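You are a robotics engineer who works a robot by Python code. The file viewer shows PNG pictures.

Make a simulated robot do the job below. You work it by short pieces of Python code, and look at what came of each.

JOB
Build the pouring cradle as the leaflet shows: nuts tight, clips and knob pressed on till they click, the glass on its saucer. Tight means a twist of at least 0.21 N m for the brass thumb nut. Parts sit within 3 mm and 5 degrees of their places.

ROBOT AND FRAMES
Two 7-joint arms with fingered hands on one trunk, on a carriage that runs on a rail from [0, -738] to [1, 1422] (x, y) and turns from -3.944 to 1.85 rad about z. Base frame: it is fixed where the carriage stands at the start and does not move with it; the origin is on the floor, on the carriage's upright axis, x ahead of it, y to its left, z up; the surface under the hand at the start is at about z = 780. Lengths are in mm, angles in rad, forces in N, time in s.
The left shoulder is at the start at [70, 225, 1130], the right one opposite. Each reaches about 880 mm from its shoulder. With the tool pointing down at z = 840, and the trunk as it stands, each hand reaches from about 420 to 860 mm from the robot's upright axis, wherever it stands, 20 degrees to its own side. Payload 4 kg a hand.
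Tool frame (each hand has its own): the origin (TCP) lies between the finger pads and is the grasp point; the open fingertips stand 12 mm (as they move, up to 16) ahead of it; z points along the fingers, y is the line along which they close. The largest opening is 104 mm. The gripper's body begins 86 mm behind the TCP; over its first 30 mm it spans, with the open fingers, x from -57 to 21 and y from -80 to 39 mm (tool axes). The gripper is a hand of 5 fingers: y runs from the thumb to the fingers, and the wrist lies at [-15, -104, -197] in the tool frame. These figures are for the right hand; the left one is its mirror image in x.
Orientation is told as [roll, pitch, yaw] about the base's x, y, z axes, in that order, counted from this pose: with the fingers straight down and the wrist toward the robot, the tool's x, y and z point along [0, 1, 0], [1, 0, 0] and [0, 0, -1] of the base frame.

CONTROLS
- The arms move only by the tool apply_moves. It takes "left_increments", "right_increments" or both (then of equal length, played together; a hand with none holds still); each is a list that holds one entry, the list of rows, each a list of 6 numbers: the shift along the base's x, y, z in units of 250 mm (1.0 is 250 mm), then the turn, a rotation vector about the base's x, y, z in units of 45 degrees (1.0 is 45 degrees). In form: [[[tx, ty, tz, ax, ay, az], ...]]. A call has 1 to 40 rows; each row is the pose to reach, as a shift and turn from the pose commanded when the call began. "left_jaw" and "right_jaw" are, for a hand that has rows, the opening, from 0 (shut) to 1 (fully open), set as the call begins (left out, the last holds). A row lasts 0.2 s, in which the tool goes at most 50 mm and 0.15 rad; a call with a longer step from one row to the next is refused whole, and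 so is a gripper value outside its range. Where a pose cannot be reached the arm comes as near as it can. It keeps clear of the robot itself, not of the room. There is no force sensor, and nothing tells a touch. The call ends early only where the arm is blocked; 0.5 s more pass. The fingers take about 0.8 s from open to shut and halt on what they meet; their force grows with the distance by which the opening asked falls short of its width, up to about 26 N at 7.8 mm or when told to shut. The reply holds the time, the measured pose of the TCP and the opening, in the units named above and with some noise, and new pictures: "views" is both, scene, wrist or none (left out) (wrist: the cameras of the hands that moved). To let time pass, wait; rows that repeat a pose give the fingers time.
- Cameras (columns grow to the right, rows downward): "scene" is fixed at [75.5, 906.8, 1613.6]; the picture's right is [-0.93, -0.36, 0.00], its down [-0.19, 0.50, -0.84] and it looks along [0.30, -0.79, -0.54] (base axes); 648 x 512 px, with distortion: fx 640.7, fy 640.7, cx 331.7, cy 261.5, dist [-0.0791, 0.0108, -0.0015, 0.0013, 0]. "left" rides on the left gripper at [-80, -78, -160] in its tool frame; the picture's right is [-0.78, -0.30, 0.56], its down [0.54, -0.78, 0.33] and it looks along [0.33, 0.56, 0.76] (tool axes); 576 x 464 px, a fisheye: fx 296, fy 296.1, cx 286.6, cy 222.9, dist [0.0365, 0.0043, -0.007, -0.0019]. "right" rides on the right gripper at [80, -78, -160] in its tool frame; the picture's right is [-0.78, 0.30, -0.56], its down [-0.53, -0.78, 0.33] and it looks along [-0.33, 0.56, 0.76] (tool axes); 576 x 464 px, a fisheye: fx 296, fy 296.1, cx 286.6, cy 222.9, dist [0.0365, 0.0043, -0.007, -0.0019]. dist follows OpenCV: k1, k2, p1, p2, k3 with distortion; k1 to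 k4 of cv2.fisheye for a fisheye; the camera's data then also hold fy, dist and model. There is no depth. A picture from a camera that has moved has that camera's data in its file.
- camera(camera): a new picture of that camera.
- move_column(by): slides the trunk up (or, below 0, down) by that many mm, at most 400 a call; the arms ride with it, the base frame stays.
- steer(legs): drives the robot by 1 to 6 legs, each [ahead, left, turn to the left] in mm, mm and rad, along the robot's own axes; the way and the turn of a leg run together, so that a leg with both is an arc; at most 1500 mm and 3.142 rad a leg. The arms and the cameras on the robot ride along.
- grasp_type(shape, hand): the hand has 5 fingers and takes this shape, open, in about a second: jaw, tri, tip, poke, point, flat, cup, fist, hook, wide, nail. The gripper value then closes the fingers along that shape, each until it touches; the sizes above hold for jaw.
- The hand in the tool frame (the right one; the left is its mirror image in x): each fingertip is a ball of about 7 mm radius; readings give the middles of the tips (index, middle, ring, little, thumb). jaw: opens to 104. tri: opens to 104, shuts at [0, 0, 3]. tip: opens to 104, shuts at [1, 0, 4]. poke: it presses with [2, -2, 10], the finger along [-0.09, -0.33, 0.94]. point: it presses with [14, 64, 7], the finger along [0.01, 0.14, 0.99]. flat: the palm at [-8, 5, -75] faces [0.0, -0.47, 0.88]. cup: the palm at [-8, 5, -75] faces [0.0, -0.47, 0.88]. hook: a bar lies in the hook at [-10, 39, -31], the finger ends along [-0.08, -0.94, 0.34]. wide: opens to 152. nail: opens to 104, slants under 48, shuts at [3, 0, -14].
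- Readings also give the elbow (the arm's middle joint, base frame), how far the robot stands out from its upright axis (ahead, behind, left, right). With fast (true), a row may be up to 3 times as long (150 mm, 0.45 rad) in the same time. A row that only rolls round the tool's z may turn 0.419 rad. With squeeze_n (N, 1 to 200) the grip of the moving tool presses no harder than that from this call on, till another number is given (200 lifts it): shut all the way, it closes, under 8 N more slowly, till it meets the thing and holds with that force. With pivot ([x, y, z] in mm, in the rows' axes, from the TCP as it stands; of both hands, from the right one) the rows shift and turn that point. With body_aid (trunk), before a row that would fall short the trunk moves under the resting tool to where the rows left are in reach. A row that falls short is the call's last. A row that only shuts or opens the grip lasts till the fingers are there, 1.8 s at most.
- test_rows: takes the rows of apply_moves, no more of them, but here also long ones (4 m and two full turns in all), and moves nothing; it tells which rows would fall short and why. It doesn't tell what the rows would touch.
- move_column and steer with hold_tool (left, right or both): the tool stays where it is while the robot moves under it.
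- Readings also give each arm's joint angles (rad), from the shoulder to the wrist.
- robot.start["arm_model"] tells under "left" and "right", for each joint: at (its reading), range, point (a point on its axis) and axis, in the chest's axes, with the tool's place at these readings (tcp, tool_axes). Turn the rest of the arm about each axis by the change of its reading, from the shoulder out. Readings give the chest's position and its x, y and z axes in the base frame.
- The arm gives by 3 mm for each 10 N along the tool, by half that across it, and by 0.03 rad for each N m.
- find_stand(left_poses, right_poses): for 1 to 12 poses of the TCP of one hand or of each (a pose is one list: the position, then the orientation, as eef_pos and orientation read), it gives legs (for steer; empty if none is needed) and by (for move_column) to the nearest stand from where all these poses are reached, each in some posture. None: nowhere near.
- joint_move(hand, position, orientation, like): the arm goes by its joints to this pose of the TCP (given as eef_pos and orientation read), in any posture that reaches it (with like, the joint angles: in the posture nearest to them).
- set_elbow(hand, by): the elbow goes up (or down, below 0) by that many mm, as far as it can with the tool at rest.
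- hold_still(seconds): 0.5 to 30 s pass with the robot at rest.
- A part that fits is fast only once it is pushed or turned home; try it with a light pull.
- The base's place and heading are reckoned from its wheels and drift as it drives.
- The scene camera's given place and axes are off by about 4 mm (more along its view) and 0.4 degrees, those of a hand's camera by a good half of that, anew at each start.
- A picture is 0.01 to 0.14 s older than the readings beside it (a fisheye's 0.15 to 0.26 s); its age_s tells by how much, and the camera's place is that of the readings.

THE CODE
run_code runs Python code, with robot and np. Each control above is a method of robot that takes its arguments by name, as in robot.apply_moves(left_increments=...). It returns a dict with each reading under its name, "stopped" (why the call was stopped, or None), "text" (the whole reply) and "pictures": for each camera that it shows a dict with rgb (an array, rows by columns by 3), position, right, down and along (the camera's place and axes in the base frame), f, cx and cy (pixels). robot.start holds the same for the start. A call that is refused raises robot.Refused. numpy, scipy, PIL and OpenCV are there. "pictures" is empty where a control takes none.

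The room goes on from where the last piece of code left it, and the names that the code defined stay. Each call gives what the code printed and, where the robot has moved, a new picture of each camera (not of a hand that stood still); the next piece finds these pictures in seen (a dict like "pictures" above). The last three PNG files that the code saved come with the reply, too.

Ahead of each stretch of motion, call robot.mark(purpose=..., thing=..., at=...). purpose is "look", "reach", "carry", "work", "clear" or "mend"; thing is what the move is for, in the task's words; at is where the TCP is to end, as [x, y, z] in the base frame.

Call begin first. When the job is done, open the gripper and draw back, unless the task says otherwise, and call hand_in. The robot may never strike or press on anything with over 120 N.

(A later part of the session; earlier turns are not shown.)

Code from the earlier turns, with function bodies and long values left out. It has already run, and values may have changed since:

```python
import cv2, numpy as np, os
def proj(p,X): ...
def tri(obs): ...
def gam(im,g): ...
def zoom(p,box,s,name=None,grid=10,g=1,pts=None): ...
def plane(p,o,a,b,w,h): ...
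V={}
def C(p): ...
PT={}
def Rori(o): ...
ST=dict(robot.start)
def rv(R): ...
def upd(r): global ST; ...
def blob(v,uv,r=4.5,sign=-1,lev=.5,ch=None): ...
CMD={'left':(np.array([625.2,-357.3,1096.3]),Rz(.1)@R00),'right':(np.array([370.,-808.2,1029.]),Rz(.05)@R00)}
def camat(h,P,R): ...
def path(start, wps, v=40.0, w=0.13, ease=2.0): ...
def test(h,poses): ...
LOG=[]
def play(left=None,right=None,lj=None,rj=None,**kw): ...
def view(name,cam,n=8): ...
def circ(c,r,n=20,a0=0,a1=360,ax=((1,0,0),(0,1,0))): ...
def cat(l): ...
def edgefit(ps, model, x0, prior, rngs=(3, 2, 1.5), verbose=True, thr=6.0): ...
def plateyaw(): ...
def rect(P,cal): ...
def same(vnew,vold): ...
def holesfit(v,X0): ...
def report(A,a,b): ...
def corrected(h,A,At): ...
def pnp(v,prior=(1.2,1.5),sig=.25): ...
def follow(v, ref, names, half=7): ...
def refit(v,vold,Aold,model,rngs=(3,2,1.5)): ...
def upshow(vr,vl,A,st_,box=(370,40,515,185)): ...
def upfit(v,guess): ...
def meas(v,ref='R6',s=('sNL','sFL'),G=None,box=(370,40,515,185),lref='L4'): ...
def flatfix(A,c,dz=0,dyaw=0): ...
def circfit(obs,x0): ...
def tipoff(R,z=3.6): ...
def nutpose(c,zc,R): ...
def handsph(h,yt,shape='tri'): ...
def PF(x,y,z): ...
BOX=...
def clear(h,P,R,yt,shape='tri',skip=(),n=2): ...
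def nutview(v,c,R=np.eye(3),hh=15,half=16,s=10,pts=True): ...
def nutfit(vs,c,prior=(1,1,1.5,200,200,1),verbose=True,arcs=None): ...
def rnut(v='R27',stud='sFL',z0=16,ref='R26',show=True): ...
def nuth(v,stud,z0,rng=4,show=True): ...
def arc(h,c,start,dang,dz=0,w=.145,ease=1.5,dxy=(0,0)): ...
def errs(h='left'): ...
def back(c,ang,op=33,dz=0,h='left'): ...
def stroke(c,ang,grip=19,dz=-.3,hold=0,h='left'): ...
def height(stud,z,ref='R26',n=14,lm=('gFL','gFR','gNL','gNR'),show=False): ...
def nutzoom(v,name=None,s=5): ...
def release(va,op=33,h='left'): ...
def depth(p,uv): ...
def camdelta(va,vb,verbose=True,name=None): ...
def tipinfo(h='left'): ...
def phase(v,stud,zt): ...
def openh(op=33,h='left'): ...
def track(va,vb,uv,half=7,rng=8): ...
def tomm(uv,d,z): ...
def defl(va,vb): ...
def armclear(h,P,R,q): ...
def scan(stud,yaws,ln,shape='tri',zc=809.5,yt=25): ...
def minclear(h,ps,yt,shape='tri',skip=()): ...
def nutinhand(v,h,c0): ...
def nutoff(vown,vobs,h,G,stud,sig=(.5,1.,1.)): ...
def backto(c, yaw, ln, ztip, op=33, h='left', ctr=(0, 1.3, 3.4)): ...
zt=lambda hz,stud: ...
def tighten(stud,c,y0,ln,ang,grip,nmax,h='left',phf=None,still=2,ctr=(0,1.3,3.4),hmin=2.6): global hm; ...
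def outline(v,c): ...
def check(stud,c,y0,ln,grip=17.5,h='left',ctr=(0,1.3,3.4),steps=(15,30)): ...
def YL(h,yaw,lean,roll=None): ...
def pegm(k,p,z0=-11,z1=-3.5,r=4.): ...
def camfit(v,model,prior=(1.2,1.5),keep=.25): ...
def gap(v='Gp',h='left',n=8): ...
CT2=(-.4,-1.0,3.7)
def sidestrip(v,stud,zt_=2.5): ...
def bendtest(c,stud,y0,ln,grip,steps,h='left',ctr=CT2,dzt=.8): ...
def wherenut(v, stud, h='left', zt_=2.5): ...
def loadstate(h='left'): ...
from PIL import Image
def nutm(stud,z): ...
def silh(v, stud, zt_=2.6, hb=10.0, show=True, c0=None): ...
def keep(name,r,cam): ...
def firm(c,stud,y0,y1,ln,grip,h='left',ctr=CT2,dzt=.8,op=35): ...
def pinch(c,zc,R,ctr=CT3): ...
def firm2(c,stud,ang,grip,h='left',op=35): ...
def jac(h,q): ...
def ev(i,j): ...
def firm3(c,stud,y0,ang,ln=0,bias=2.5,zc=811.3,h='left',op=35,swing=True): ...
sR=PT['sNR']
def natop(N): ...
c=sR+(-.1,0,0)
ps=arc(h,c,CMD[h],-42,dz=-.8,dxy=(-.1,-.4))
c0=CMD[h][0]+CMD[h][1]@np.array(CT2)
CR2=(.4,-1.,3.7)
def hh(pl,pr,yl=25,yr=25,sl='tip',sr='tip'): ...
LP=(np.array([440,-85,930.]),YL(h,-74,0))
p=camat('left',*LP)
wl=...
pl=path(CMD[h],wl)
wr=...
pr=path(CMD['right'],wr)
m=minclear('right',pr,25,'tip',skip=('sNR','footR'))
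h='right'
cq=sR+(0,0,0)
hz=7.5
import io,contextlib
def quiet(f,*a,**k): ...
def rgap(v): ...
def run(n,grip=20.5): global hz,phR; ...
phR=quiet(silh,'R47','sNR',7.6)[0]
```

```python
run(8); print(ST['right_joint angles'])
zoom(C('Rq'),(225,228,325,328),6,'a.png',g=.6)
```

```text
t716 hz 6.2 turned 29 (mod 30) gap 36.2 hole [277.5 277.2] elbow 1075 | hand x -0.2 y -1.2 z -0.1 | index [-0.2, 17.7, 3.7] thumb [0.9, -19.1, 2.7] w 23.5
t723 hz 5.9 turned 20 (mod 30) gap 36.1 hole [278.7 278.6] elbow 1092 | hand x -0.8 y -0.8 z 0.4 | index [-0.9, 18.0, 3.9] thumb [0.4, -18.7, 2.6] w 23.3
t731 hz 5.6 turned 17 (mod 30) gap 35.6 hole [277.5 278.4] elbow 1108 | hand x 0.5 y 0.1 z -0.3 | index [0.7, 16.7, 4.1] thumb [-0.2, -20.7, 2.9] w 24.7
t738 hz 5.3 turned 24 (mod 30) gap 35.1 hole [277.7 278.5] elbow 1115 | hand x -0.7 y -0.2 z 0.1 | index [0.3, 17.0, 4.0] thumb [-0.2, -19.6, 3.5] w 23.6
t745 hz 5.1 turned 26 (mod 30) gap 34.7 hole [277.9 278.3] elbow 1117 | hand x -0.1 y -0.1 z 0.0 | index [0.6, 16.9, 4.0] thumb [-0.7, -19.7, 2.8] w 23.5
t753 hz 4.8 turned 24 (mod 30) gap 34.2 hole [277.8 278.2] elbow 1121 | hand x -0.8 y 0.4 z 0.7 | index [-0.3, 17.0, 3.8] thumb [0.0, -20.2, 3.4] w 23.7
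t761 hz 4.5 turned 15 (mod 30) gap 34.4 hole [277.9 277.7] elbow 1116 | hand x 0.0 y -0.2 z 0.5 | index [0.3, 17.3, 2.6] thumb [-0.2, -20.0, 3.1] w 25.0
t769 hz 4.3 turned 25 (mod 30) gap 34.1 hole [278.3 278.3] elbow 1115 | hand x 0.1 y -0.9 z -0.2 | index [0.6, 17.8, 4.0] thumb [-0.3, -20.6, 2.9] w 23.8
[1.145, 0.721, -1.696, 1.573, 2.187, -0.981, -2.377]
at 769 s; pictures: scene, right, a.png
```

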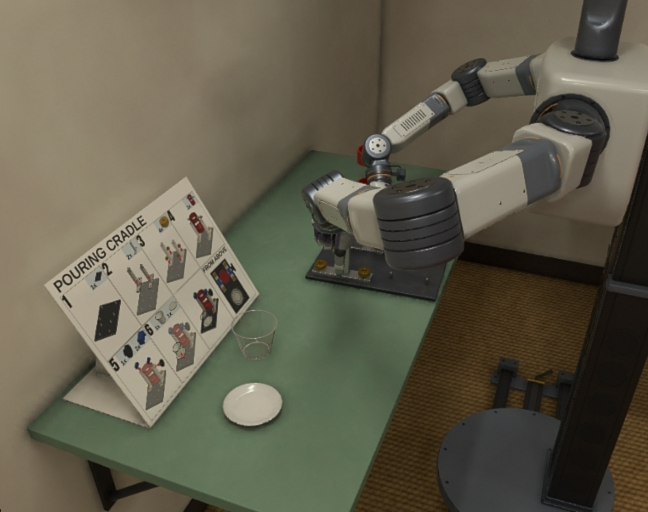

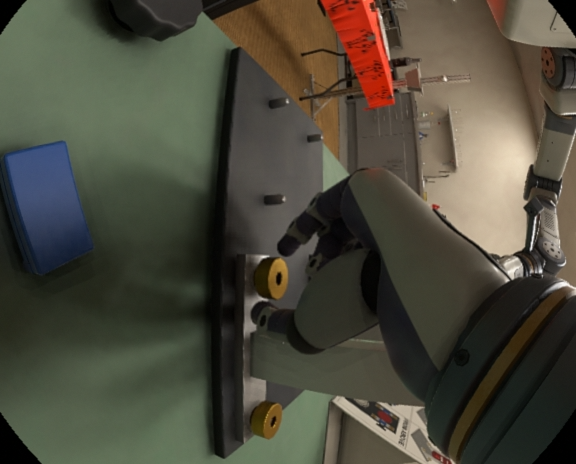

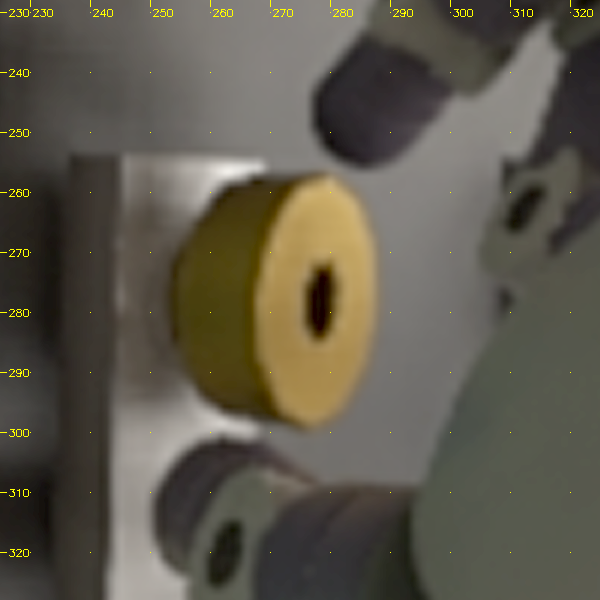

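```python
run(4)
def run2(nmax,ang=76,grip=20.2):
    global hz,phR
    for i in range(nmax):
        ps=arc(h,cq,CMD[h],-ang,dz=-.25 if hz>2.6 else 0); play(right=[CMD[h]]+ps,rj=grip/102); s=loadstate(h); th=ST['right_fingertips'][4][0]
        hz=max(hz-.25,2.5); backto(cq,152,32,sR[2]+hz-4.2,op=35,h=h,ctr=CR2)
        view('Rq',h,20); ph=quiet(silh,'Rq','sNR',hz)[0]; u,g=rgap('Rq'); d=(phR-ph)%30
        print('t%.0f hz %.1f turned %.0f (mod 30) gap %.1f hole %s elbow %d | %s'%(ST['t'],hz,d,g,u.round(1),ST['right_elbow'][2],s)); phR=ph
        if not 9<d<22 or abs(th)>2.5: break
run2(4)
zoom(C('Rq'),(225,228,325,328),6,'a.png',g=.6)
```

```text
t777 hz 4.0 turned 1 (mod 30) gap 33.2 hole [277.9 277.6] elbow 1114 | hand x -0.4 y -0.3 z -0.1 | index [0.9, 17.0, 4.5] thumb [0.9, -20.0, 2.8] w 23.0
t784 hz 3.7 turned 26 (mod 30) gap 32.8 hole [277.9 278.3] elbow 1117 | hand x -0.2 y -0.5 z 0.7 | index [0.4, 17.9, 3.9] thumb [0.2, -19.8, 3.2] w 24.7
t792 hz 3.5 turned 22 (mod 30) gap 32.9 hole [277.8 277.1] elbow 1115 | hand x -0.4 y -0.5 z 0.7 | index [0.8, 17.4, 4.3] thumb [0.4, -19.9, 3.1] w 23.0
t801 hz 3.2 turned 15 (mod 30) gap 32.9 hole [278.6 278.2] elbow 1120 | hand x -0.3 y -0.2 z -0.3 | index [0.4, 17.3, 4.3] thumb [-0.1, -20.3, 2.9] w 22.0
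t808 hz 2.9 turned 19 (mod 30) gap 27.5 hole [278.7 277.9] elbow 1118 | hand x 0.5 y -0.5 z 0.0 | index [0.2, 16.4, 4.6] thumb [0.5, -19.2, 2.7] w 22.1
t816 hz 2.7 turned 11 (mod 30) gap 32.7 hole [278.5 278.1] elbow 1117 | hand x -3.0 y 0.3 z -0.2 | index [-0.3, 15.6, 2.7] thumb [-0.6, -20.0, 2.6] w 21.8
t823 hz 2.5 turned 29 (mod 30) gap 32.6 hole [278.7 278.2] elbow 1113 | hand x -2.3 y -0.2 z 0.7 | index [-0.8, 17.5, 4.1] thumb [0.1, -20.4, 3.6] w 22.3
at 823 s; pictures: scene, a.png
```

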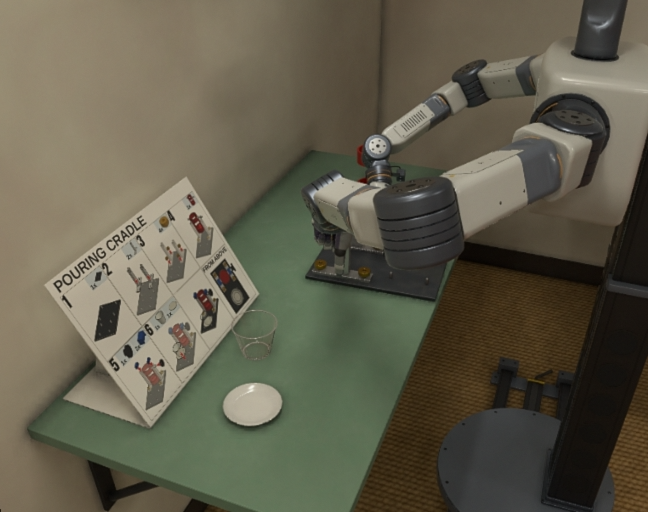

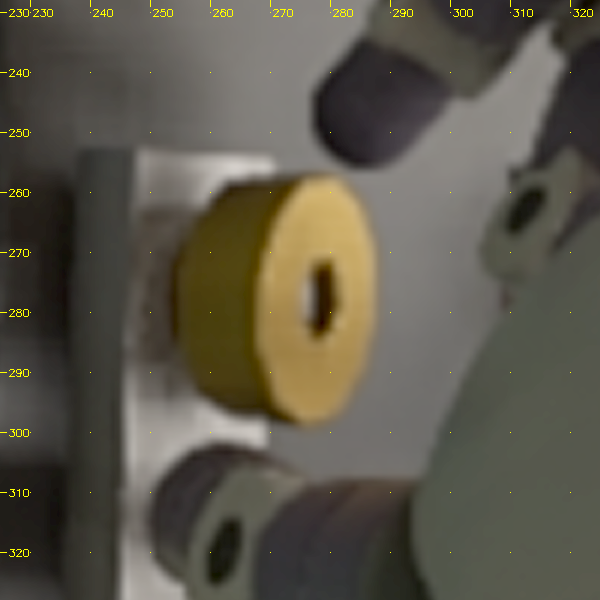

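```python
print(phR); silh('Rq','sNR',2.5)
CB2=(-2,1.3,3.4)
for ln in (18,21,24):
    for y in (92,100,108,116,124,132,140,146):
        A=pinch(cq,811.3,YL(h,y,ln),CB2); print(ln,y,clear(h,*A,25,'tri',skip=('sNR',),n=3),'|',clear(h,*A,17.5,'tri',skip=('sNR',),n=2))
```

```text
25.0420825947355
Rq phase 25.0 amp 0.10 n 85 rms 0.03 x [-0.8  0.5  0.3 -0.1  0. ]
18 92 1.5:colR/curl 4.4:footR/idx 8.2:plate/idx | 0.3:footR/idx 1.5:colR/curl
18 100 2.8:colR/curl 3.2:footR/idx 8.2:plate/idx | 0.2:footR/idx 2.8:colR/curl
18 108 1.9:footR/idx 5.1:colR/curl 8.2:plate/idx | 0.2:footR/idx 5.1:colR/curl
18 116 1.2:footR/idx 7.8:colR/curl 8.2:plate/idx | 0.2:footR/idx 7.8:colR/curl
18 124 1.8:footR/idx 8.2:plate/idx 9.8:colR/curl | 0.3:footR/idx 8.2:plate/idx
18 132 3.0:footR/idx 7.8:colR/palm 8.2:plate/idx | 0.5:footR/idx 7.8:colR/palm
18 140 4.0:footR/idx 5.0:colR/palm 8.2:plate/idx | 0.8:footR/idx 5.0:colR/palm
18 146 1.9:colR/palm 3.9:footR/thumb 8.2:plate/idx | 0.9:footR/idx 1.9:colR/palm
21 92 3.6:colR/curl 4.7:footR/idx 8.5:plate/idx | 0.4:footR/idx 3.6:colR/curl
21 100 3.5:footR/idx 5.2:colR/curl 8.5:plate/idx | 0.2:footR/idx 5.2:colR/curl
21 108 2.2:footR/idx 6.6:colR/curl 8.5:plate/idx | 0.2:footR/idx 6.6:colR/curl
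21 116 1.5:footR/idx 8.5:plate/idx 8.8:colR/curl | 0.2:footR/idx 8.2:plate/idx
21 124 2.0:footR/idx 8.5:plate/idx 10.9:colR/curl | 0.3:footR/idx 8.2:plate/idx
21 132 3.1:footR/idx 8.5:plate/idx 12.3:colR/curl | 0.5:footR/idx 8.2:plate/idx
21 140 3.6:footR/thumb 8.5:plate/idx 9.5:colR/palm | 0.8:footR/idx 8.2:plate/idx
21 146 2.9:footR/thumb 6.7:colR/palm 8.5:plate/idx | 0.9:footR/idx 6.7:colR/palm
24 92 4.4:footR/idx 6.4:colR/curl 8.0:plate/idx | -0.1:footR/idx 6.4:colR/curl
24 100 3.2:footR/idx 8.0:colR/curl 8.0:plate/idx | -0.3:footR/idx 7.7:plate/idx
24 108 1.9:footR/idx 8.0:plate/idx 9.2:colR/curl | -0.3:footR/idx 7.7:plate/idx
24 116 1.0:footR/idx 8.0:plate/idx 11.0:colR/curl | -0.3:footR/idx 7.7:plate/idx
24 124 1.4:footR/idx 8.0:plate/idx 13.3:colR/curl | -0.2:footR/idx 7.7:plate/idx
24 132 2.6:footR/idx 8.0:plate/idx 14.9:colR/curl | -0.0:footR/idx 7.7:plate/idx
24 140 3.5:footR/thumb 8.0:plate/idx 14.5:colR/thumb | 0.2:footR/idx 7.7:plate/idx
24 146 2.8:footR/thumb 8.0:plate/idx 11.8:colR/thumb | 0.4:footR/idx 7.7:plate/idx
at 823 s; pictures: none, as the robot has not moved
```

```python
A0=pinch(cq+(-2,0,0),830,YL(h,148,30),CR2); A1=pinch(cq+(-20,-8,0),840,YL(h,138,24),CR2)
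ps=path(CMD[h],[A0,A1],v=16,w=.1); print(minclear(h,ps,25,'tip',skip=('sNR',)),clear(h,*A1,59,'tri',n=3))
A2=pinch(cq+(-1,0,0),830,YL(h,142,22),CB2); A3=pinch(cq,811.8,YL(h,143,21),CB2)
p2=path(A1,[A2+(8,),A3+(9,)]); print(minclear(h,p2,26,'tri',skip=('sNR','footR')))
robot.mark(purpose='reach',thing='brass thumb nut',at=A3[0].round(0).tolist())
play(right=ps); upd(robot.grasp_type(shape='tri',hand='right'))
play(right=[CMD[h]]*2+p2+[p2[-1]],rj=36/102); view('Q0',h,16); print(loadstate(h),ST['right_fingertips'])
silh('Q0','sNR'); p=C('Q0'); print(blob('Q0',proj(p,sR+(0,0,2.6)),9,-1),proj(p,sR+(0,0,2.6)),proj(camat(h,*CMD[h]),sR+(0,0,2.6)))
zoom(p,(215,208,335,338),6,'a.png',g=.55,grid=20,pts=circ(sR+(0,0,2.6),13.5,36)[0])
```

```text
7.6:footR/thumb 25.0:gFR/idx 35.3:colR/curl 39.2:plate/idx
8.0:colR/palm
hand x -0.2 y 1.5 z -1.8 | index [9.5, 25.3, 3.8] thumb [0.3, -25.9, 3.1] w 36.4 [[9.5, 25.3, 3.8], [-7.9, 25.3, 3.9], [-25.0, -6.6, -54.9], [-37.0, -7.9, -60.6], [0.3, -25.9, 3.1]]
Q0 phase 23.5 amp 0.20 n 85 rms 0.03 x [-0.7 -0.3 -0.8 -0.   0. ]
[280.25 277.43] [281.66 278.43] [280.79 277.45]
at 829 s; pictures: scene, right, a.png
```

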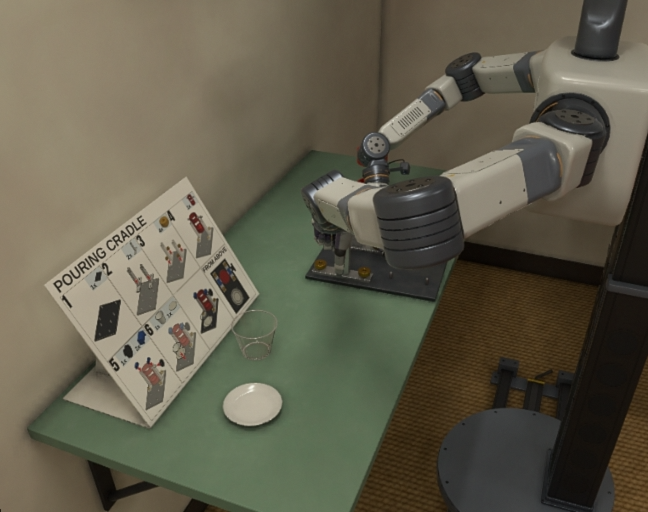

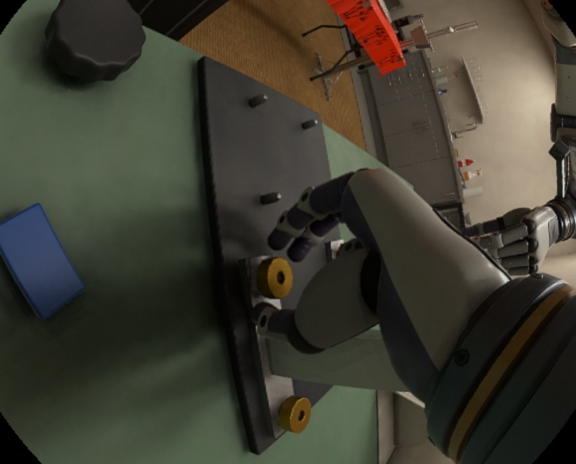

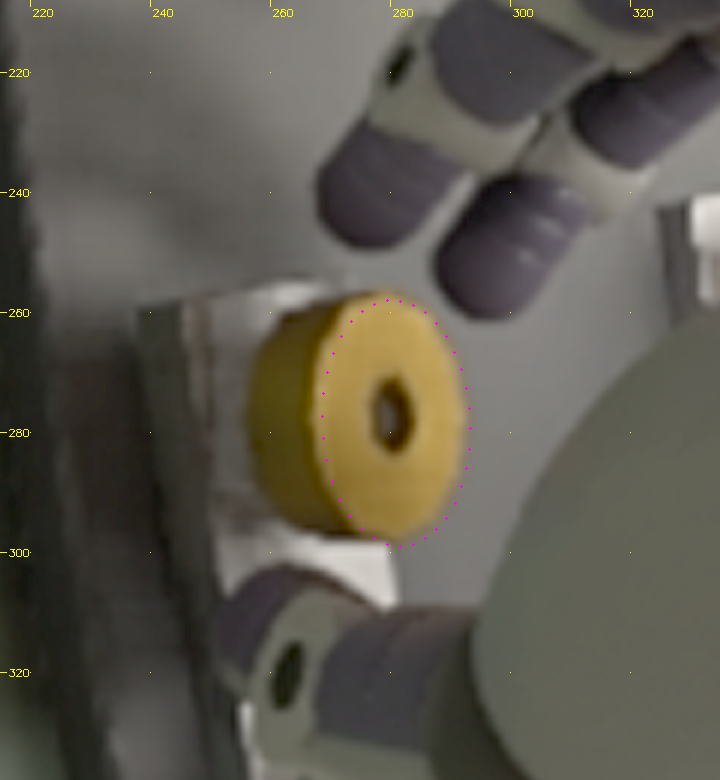

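```python
robot.mark(purpose='work',thing='brass thumb nut',at=[447,-362,815])
P,R=CMD[h]; play(right=[(P+(0,0,.6),R)]*4,rj=0); print(loadstate(h),ST['right_fingertips'][1])
ps=arc(h,cq,CMD[h],-22,ease=1); play(right=ps); print(loadstate(h),ST['right_fingertips'][1],errs(h))
view('Qg',h,12); openh(36,h); view('Qo',h,20); x=camdelta('Qg','Qo'); R=CMD[h][1]; print('tool',R.T@x[:3],R.T@x[3:]); silh('Qo','sNR')
Image.fromarray(np.hstack([zoom(C(v),(225,218,325,338),5,g=.55,grid=20) for v in ('Qg','Qo')])).save('a.png')
a,b=LOG[-2][0],LOG[-1][0]; print(1e3*(np.array(a['right_joint angles'])-b['right_joint angles']), R.T@(np.array(a['right_eef_pos'])-b['right_eef_pos']), 1e3*rv(Rori(a['right_orientation'])@Rori(b['right_orientation']).T))
```

```text
hand x 0.0 y 0.5 z -2.2 | index [9.3, 16.0, 3.9] thumb [0.9, -16.4, 1.6] w 21.5 [-7.6, 18.0, 3.4]
hand x 2.0 y 0.7 z -0.9 | index [9.8, 14.5, 3.1] thumb [-3.0, -17.3, 1.7] w 17.9 [-6.3, 18.9, 3.3] (array([-2.09, -0.39, -0.95]), np.float64(6.316290947690648), np.float64(4.518754063536574))
hand moved [2.28 0.33 0.96] turned mrad [  1.38  -1.13 -11.81] sd [0.12 0.23 0.09] n 120 med 0.12
tool [-2.34 -0.86 -0.17] [ 3.65 -2.09 11.18]
Qo phase 22.1 amp 0.17 n 79 rms 0.03 x [-0.4  0.4  1.5  0.3  0. ]
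[-4.  0.  0.  0.  5. -6. -7.] [2.77 0.93 0.04] [-2.58  4.28  7.19]
at 834 s; pictures: scene, right, a.png
```

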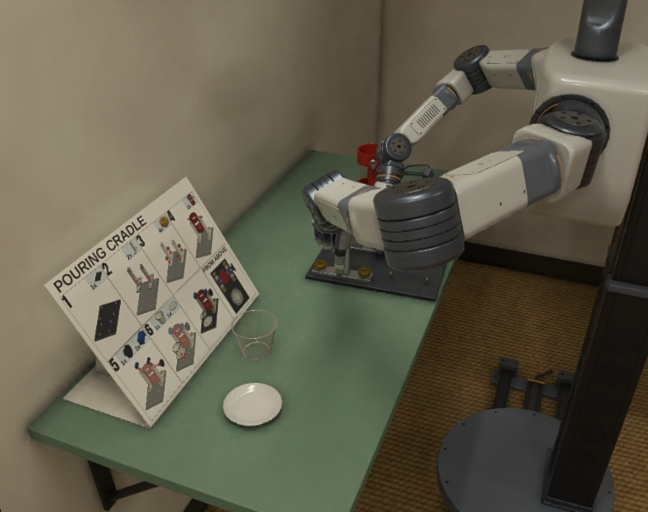

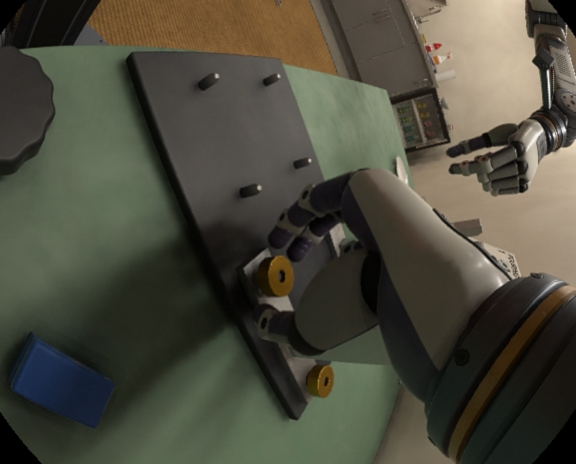

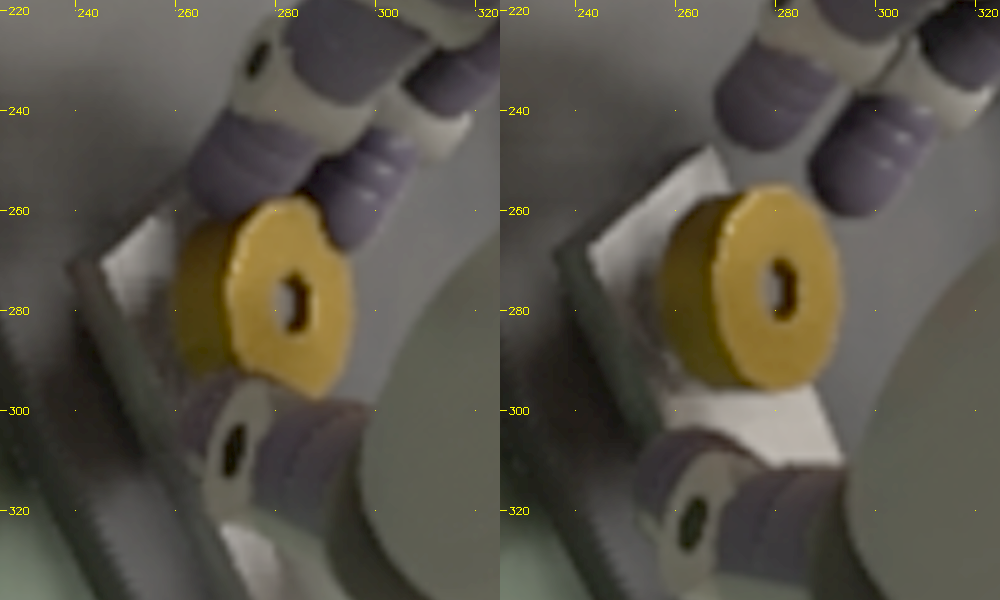

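```python
BOX['nNR']=((-52,-62,808.5),(14,14,7.5))
cc=np.array([567,-678,860.]); out=[]
for v in V:
    p=C(v); d=cc-p['position']; u=proj(p,cc); 
    if d@p['along']>0 and 15<u[0]<p['rgb'].shape[1]-15 and 15<u[1]<p['rgb'].shape[0]-15:
        k=p['rgb'][int(u[1])-8:int(u[1])+8,int(u[0])-8:int(u[0])+8].astype(float); red=((k[...,0]>1.8*k[...,1])&(k[...,0]>25)).mean()
        if red>.15: out.append((v,round(np.linalg.norm(d)),round(np.degrees(np.arctan2(d[1],d[0]))),round(np.degrees(np.arcsin(d[2]/np.linalg.norm(d)))),u.round(0).tolist(),round(red,2)))
for o in out: print(o)
def patch(v,c,mm,n=400,g=.6,pts=None,grid=0):
    p=C(v); u=proj(p,c); f=p['f'] if 'f' in p else 296; hf=mm/np.linalg.norm(c-p['position'])*f
    im=zoom(p,(u[0]-hf,u[1]-hf,u[0]+hf,u[1]+hf),n/(2*hf),g=g,grid=grid,pts=pts); o=np.zeros((n,n,3),np.uint8); o[:im.shape[0],:im.shape[1]]=im[:n,:n]; cv2.putText(o,v,(4,n-6),0,.5,(255,255,0)); return o
def mosaic(ims,cols,name='a.png'):
    ims=list(ims)+[np.zeros_like(ims[0])]*(-len(ims)%cols); Image.fromarray(np.vstack([np.hstack(ims[i:i+cols]) for i in range(0,len(ims),cols)])).save(name)
mosaic([patch(o[0],cc,115,300) for o in out][:30],6)
```

```text
('S1', 1821, -73, -24, [371.0, 167.0], np.float64(0.52))
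('R1', 491, -41, -43, [334.0, 236.0], np.float64(0.61))
('R2', 433, 11, -50, [183.0, 129.0], np.float64(0.81))
('R3', 384, -43, -73, [177.0, 393.0], np.float64(1.0))
('S4', 1821, -73, -24, [371.0, 167.0], np.float64(0.52))
('L13', 554, -88, -13, [71.0, 158.0], np.float64(0.89))
('L14', 556, -88, -12, [69.0, 157.0], np.float64(0.91))
('Lr', 555, -88, -12, [67.0, 157.0], np.float64(0.9))
('Lb', 555, -88, -12, [68.0, 159.0], np.float64(0.88))
('Lc', 556, -88, -12, [68.0, 159.0], np.float64(0.88))
('Ld', 554, -88, -12, [69.0, 158.0], np.float64(0.9))
('G0', 606, -65, -4, [174.0, 147.0], np.float64(0.56))
('G5', 589, -62, -4, [180.0, 100.0], np.float64(0.27))
('Lq', 554, -88, -12, [69.0, 158.0], np.float64(0.9))
('Pa', 440, -87, -15, [98.0, 165.0], np.float64(1.0))
('Pg', 439, -87, -15, [99.0, 166.0], np.float64(0.96))
('Q2', 438, -86, -15, [111.0, 145.0], np.float64(1.0))
('Q9', 440, -86, -15, [108.0, 147.0], np.float64(1.0))
('S5', 1821, -73, -24, [371.0, 167.0], np.float64(0.51))
('Qi', 562, -84, -11, [117.0, 117.0], np.float64(0.98))
('L44', 449, -50, -8, [206.0, 63.0], np.float64(0.67))
('L45', 448, -50, -7, [200.0, 61.0], np.float64(0.68))
at 834 s; pictures: a.png
```

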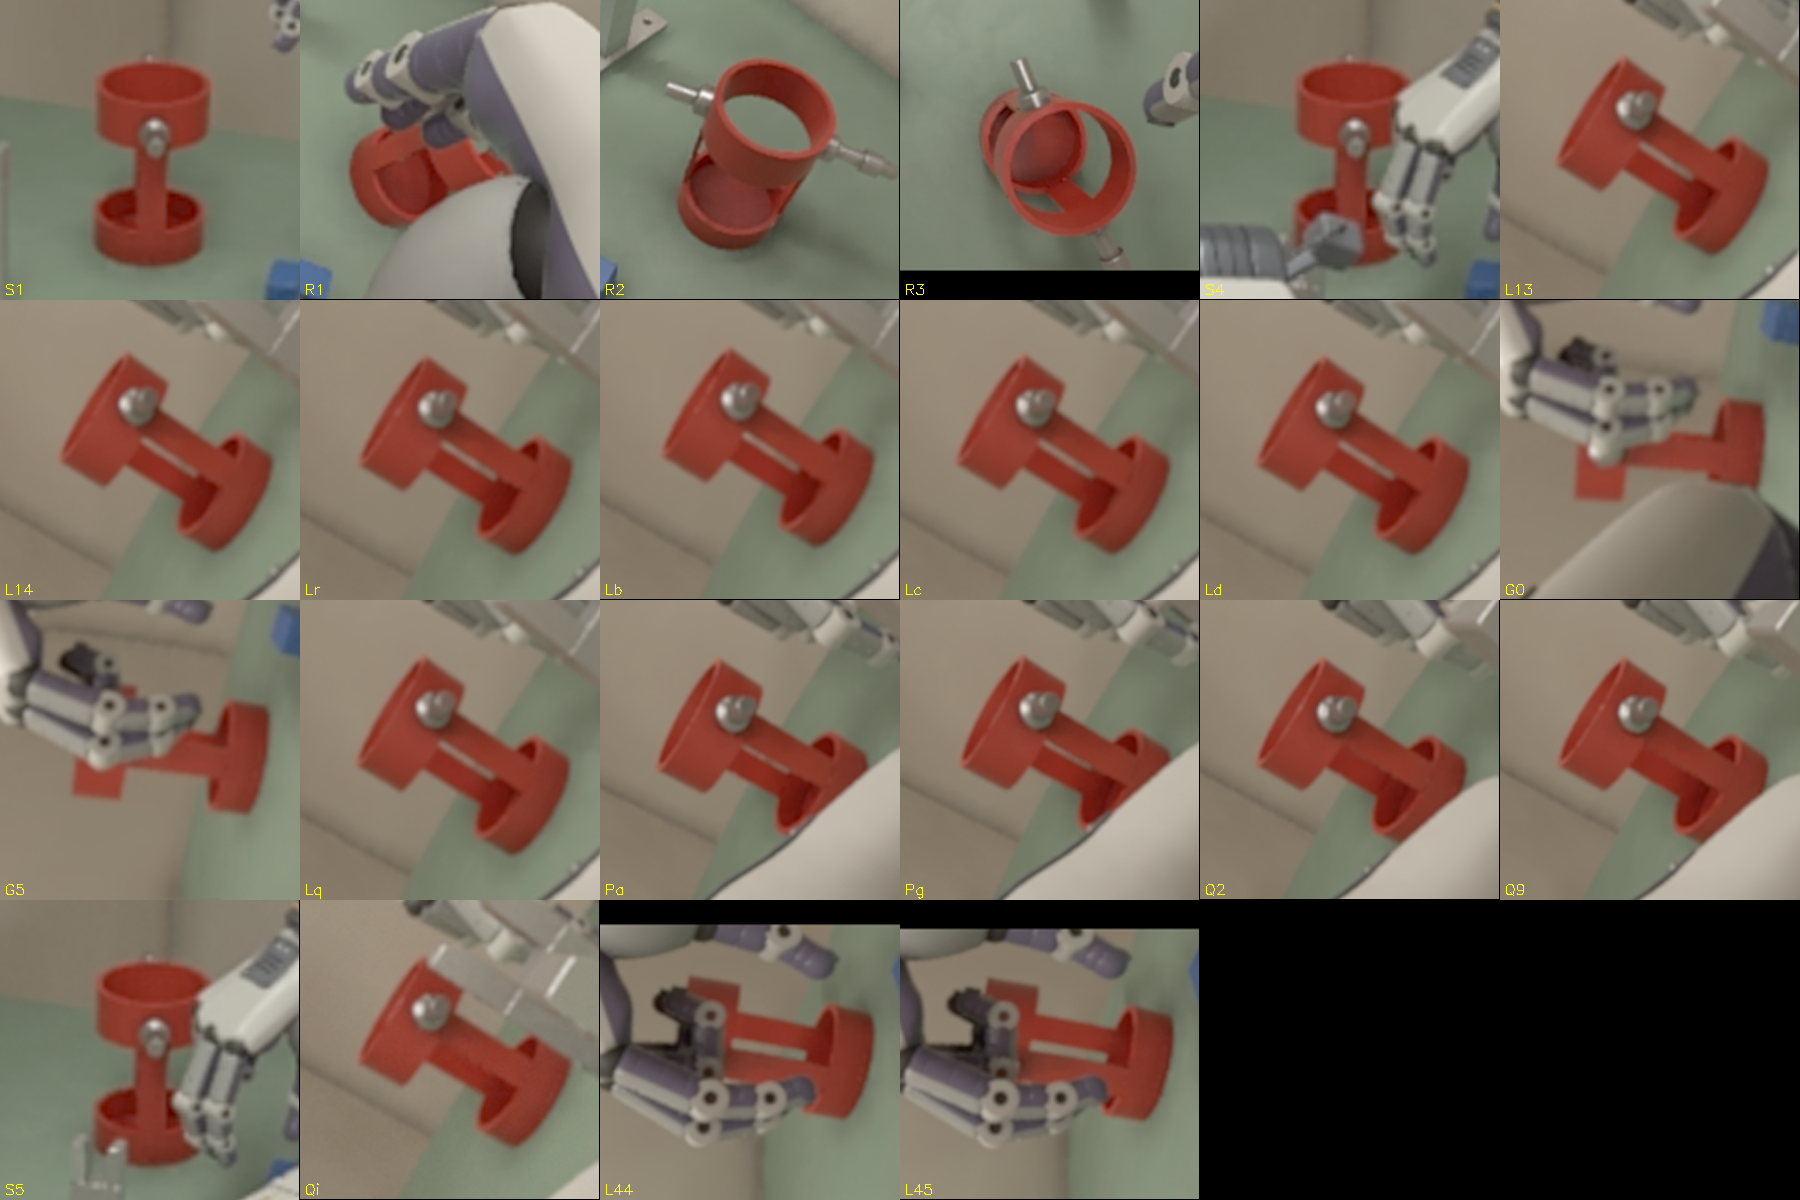

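```python
c2=np.array([570,-690,885.])
mosaic([patch('R2',c2,125,800,g=.7,grid=10),patch('R3',c2,125,800,g=.7,grid=10)],2)
best=[]
lf=np.array([700,0,880.])
for v in V:
    p=C(v); d=lf-p['position']; u=proj(p,lf)
    if d@p['along']>0 and 40<u[0]<p['rgb'].shape[1]-40 and 40<u[1]<p['rgb'].shape[0]-40: best.append((round(np.linalg.norm(d)),v,u.round(0).tolist()))
print(sorted(best)[:20])
Image.fromarray(gam(V['L1']['rgb'],.8)).resize((1152,928),Image.BICUBIC).save('b.png')
```

```text
[(296, 'L10', [74.0, 181.0]), (305, 'L9', [96.0, 196.0]), (354, 'L20', [43.0, 254.0]), (392, 'L4', [183.0, 224.0]), (392, 'L5', [183.0, 224.0]), (392, 'L6', [183.0, 224.0]), (392, 'L7', [183.0, 224.0]), (392, 'L8', [183.0, 224.0]), (409, 'L47', [144.0, 385.0]), (427, 'L1', [320.0, 282.0]), (441, 'R5', [306.0, 48.0]), (460, 'L31', [154.0, 259.0]), (460, 'L32', [150.0, 259.0]), (466, 'R8', [432.0, 234.0]), (467, 'R10', [429.0, 232.0]), (467, 'R9', [431.0, 233.0]), (468, 'R11', [428.0, 231.0]), (468, 'R7', [428.0, 228.0]), (469, 'R6', [425.0, 220.0]), (470, 'L30', [173.0, 259.0])]
at 834 s; pictures: a.png, b.png
```

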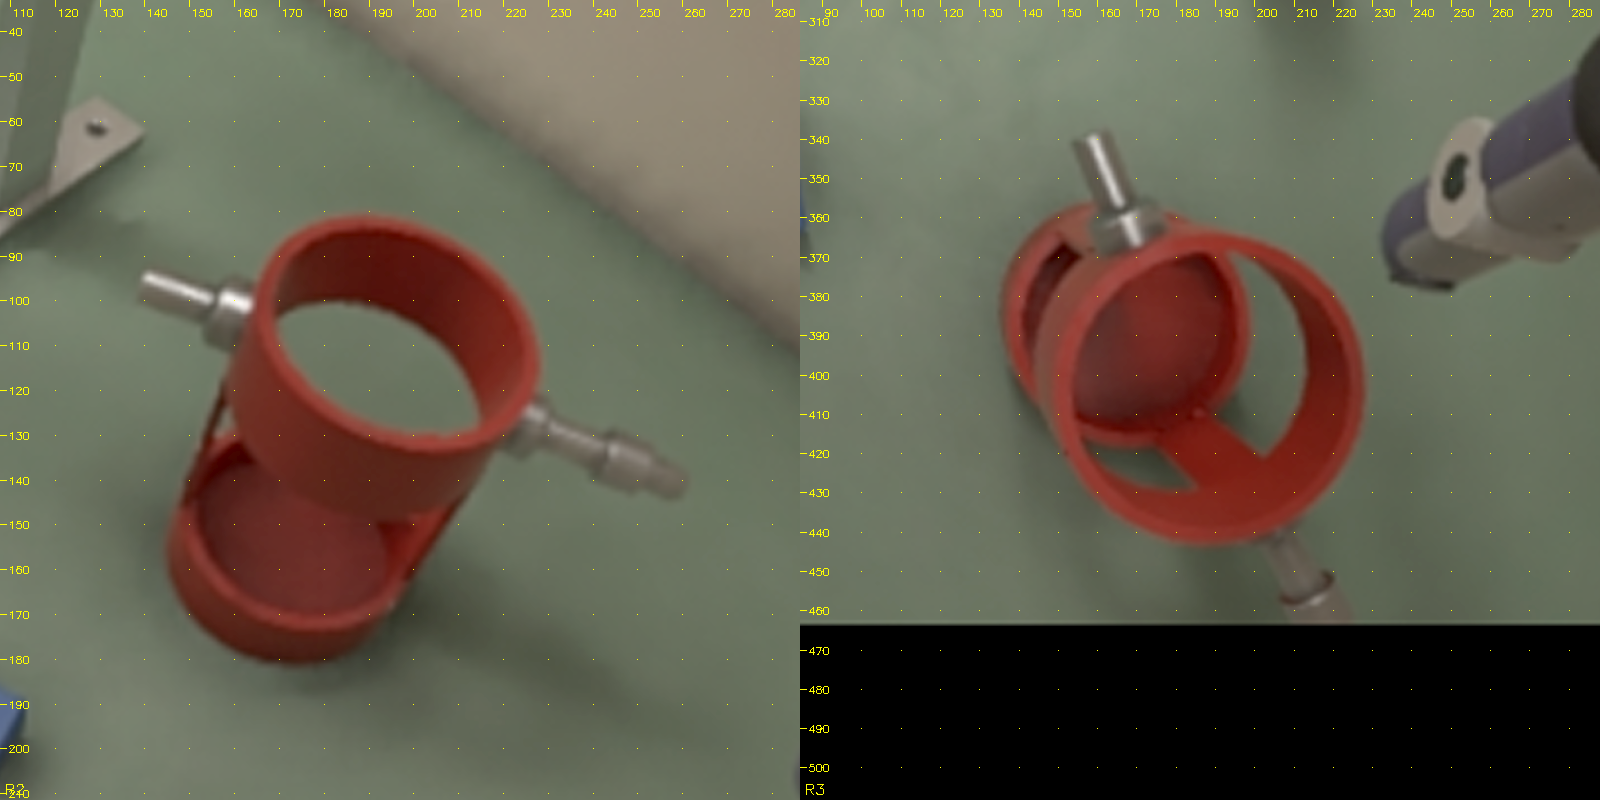

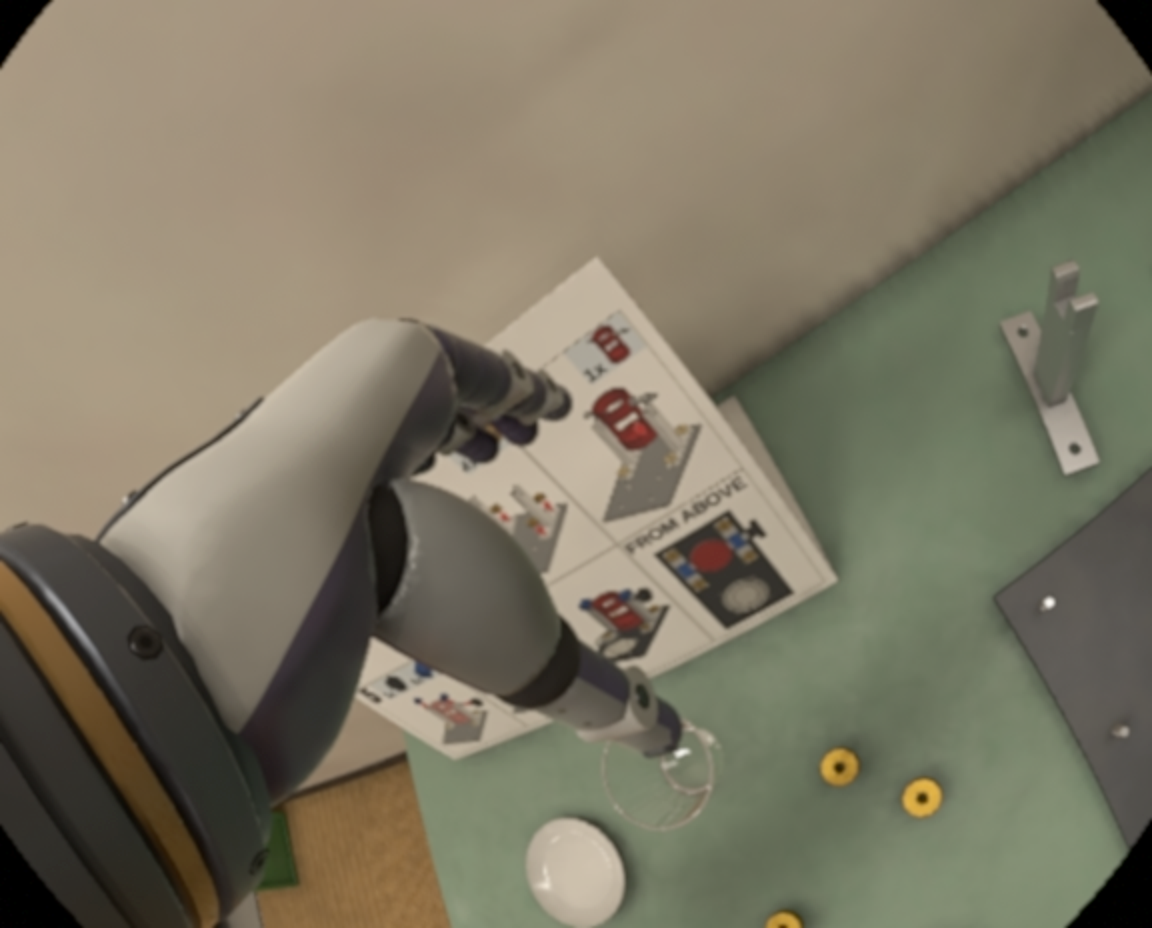

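```python
vs=['R2','R3']
def m1(x,i): return cat([circ((x[0],x[1],x[2]),x[3],48),circ((x[0],x[1],x[2]),x[4],48)])
X0,e=tri([(C('R2'),(196.5,107)),(C('R3'),(188.5,403))]); print(X0,e)
x=edgefit([C(v) for v in vs],m1,[*X0,44,39.5],(5,5,5,3,3),rngs=(4,2.5,1.5))
print(tri([(C('R2'),(139.7,96.8)),(C('R3'),(158.5,339.5))]))
print(tri([(C('R2'),(155,102)),(C('R3'),(165.5,358))]))
print(tri([(C('R2'),(242.5,134)),(C('R3'),(213,454))]))
print(tri([(C('R2'),(139.7,96.8)),(C('R3'),(158.5,339.5)),(C('Q9'),(102.5,130))]))
mosaic([patch(v,c2,125,600,g=.7,pts=m1(x,0)[0],grid=10) for v in vs+['Q9','S1']],2); xc=x
```

```text
[ 566.32 -679.84  911.93] [0.23917985987703197, 0.23917985987697046]
fit [ 566.96 -680.52  914.51   42.82   38.04] sd [0.1  0.07 0.17 0.07 0.07] n 192 med 0.14 out 5
(array([ 542.81, -611.19,  893.2 ]), [0.3646543672208686, 0.36465436722094136])
(array([ 549.17, -631.45,  894.32]), [0.38456278646609066, 0.3845627864662019])
(array([ 591.5 , -749.88,  895.55]), [0.4499823621012614, 0.44998236210132525])
(array([ 545.47, -611.06,  893.23]), [2.347263509910972, 2.465802000545404, 4.571717763461237])
at 834 s; pictures: a.png
```

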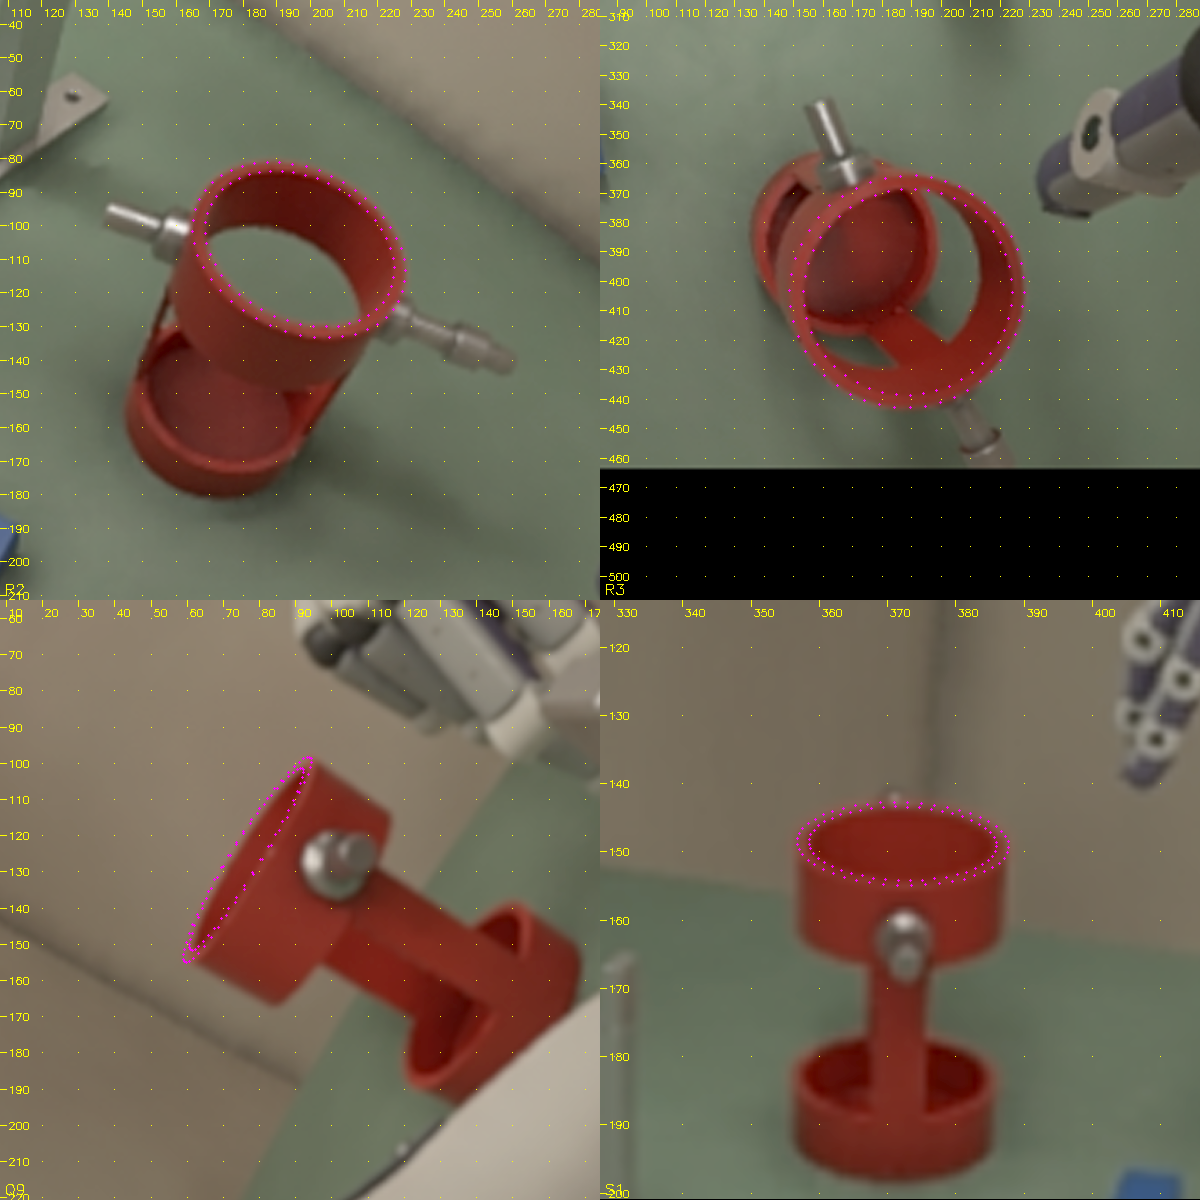

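```python
CC=np.array([566.96,-680.5,894.5]); aa=np.radians(109.35); ax_=np.array([np.cos(aa),np.sin(aa),0])
ims=[]
for v in ('R2','R3'):
    p=C(v); n=np.cross(ax_,CC-p['position']); n/=np.linalg.norm(n)
    im=np.ascontiguousarray(gam(plane(p,CC+ax_*80-n*20,-ax_*195,n*40,1560,320),.7))
    for s in range(-110,81,10): x_=int((80-s)*8); cv2.line(im,(x_,0),(x_,12),(255,255,0)); cv2.putText(im,str(s),(x_+2,24),0,.4,(255,255,0))
    for s in (-10,-5,0,5,10):
        for x_ in range(0,1560,16): im[160+s*8,x_]=(255,255,0)
    ims.append(im)
Image.fromarray(np.vstack(ims)).save('a.png')
def seenby(c,dmax=400,colour=None):
    out=[]
    for v in V:
        p=C(v); d=c-p['position']; u=proj(p,c)
        if d@p['along']>0 and np.linalg.norm(d)<dmax and 15<u[0]<p['rgb'].shape[1]-15 and 15<u[1]<p['rgb'].shape[0]-15:
            k=p['rgb'][int(u[1])-3:int(u[1])+4,int(u[0])-3:int(u[0])+4].astype(float).mean((0,1))
            if colour is None or colour(k): out.append((v,round(np.linalg.norm(d)),round(np.degrees(np.arctan2(d[1],d[0]))),round(np.degrees(np.arcsin(d[2]/np.linalg.norm(d))))))
    return out
kn=np.array([315,-487,800.]); o=seenby(kn,480,lambda k:k.max()<75 and k[1]<1.15*k[0]); print(o)
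mosaic([patch(x[0],kn,45,250,g=.5) for x in o][:35],7,'b.png')
```

```text
[('R1', 395, -63, -83), ('R25', 239, 107, -69), ('R26', 238, 107, -69), ('R27', 238, 107, -69), ('L13', 459, -124, -23), ('Rh', 238, 107, -69), ('L14', 459, -124, -23), ('Lr', 458, -124, -22), ('Lb', 459, -124, -23), ('Lc', 460, -124, -23), ('Ld', 458, -124, -23), ('G0', 372, -90, -16), ('G1', 397, -94, -15), ('G2', 420, -98, -14), ('G3', 439, -104, -14), ('G4', 439, -104, -14), ('Lq', 458, -124, -23), ('R30', 238, 107, -69), ('Pa', 372, -135, -28), ('Pg', 371, -135, -28), ('Q0', 181, 165, -48), ('Q1', 443, -105, -13), ('Q2', 365, -134, -28), ('Q9', 366, -134, -28), ('R31', 238, 107, -69), ('L35', 446, -106, -14), ('Gp', 443, -105, -13), ('L40', 439, -104, -14), ('R40', 239, 107, -69), ('Qi', 440, -118, -23), ('R44', 239, 107, -69), ('R45', 239, 107, -69), ('L46', 279, -96, -23)]
at 834 s; pictures: a.png, b.png
```

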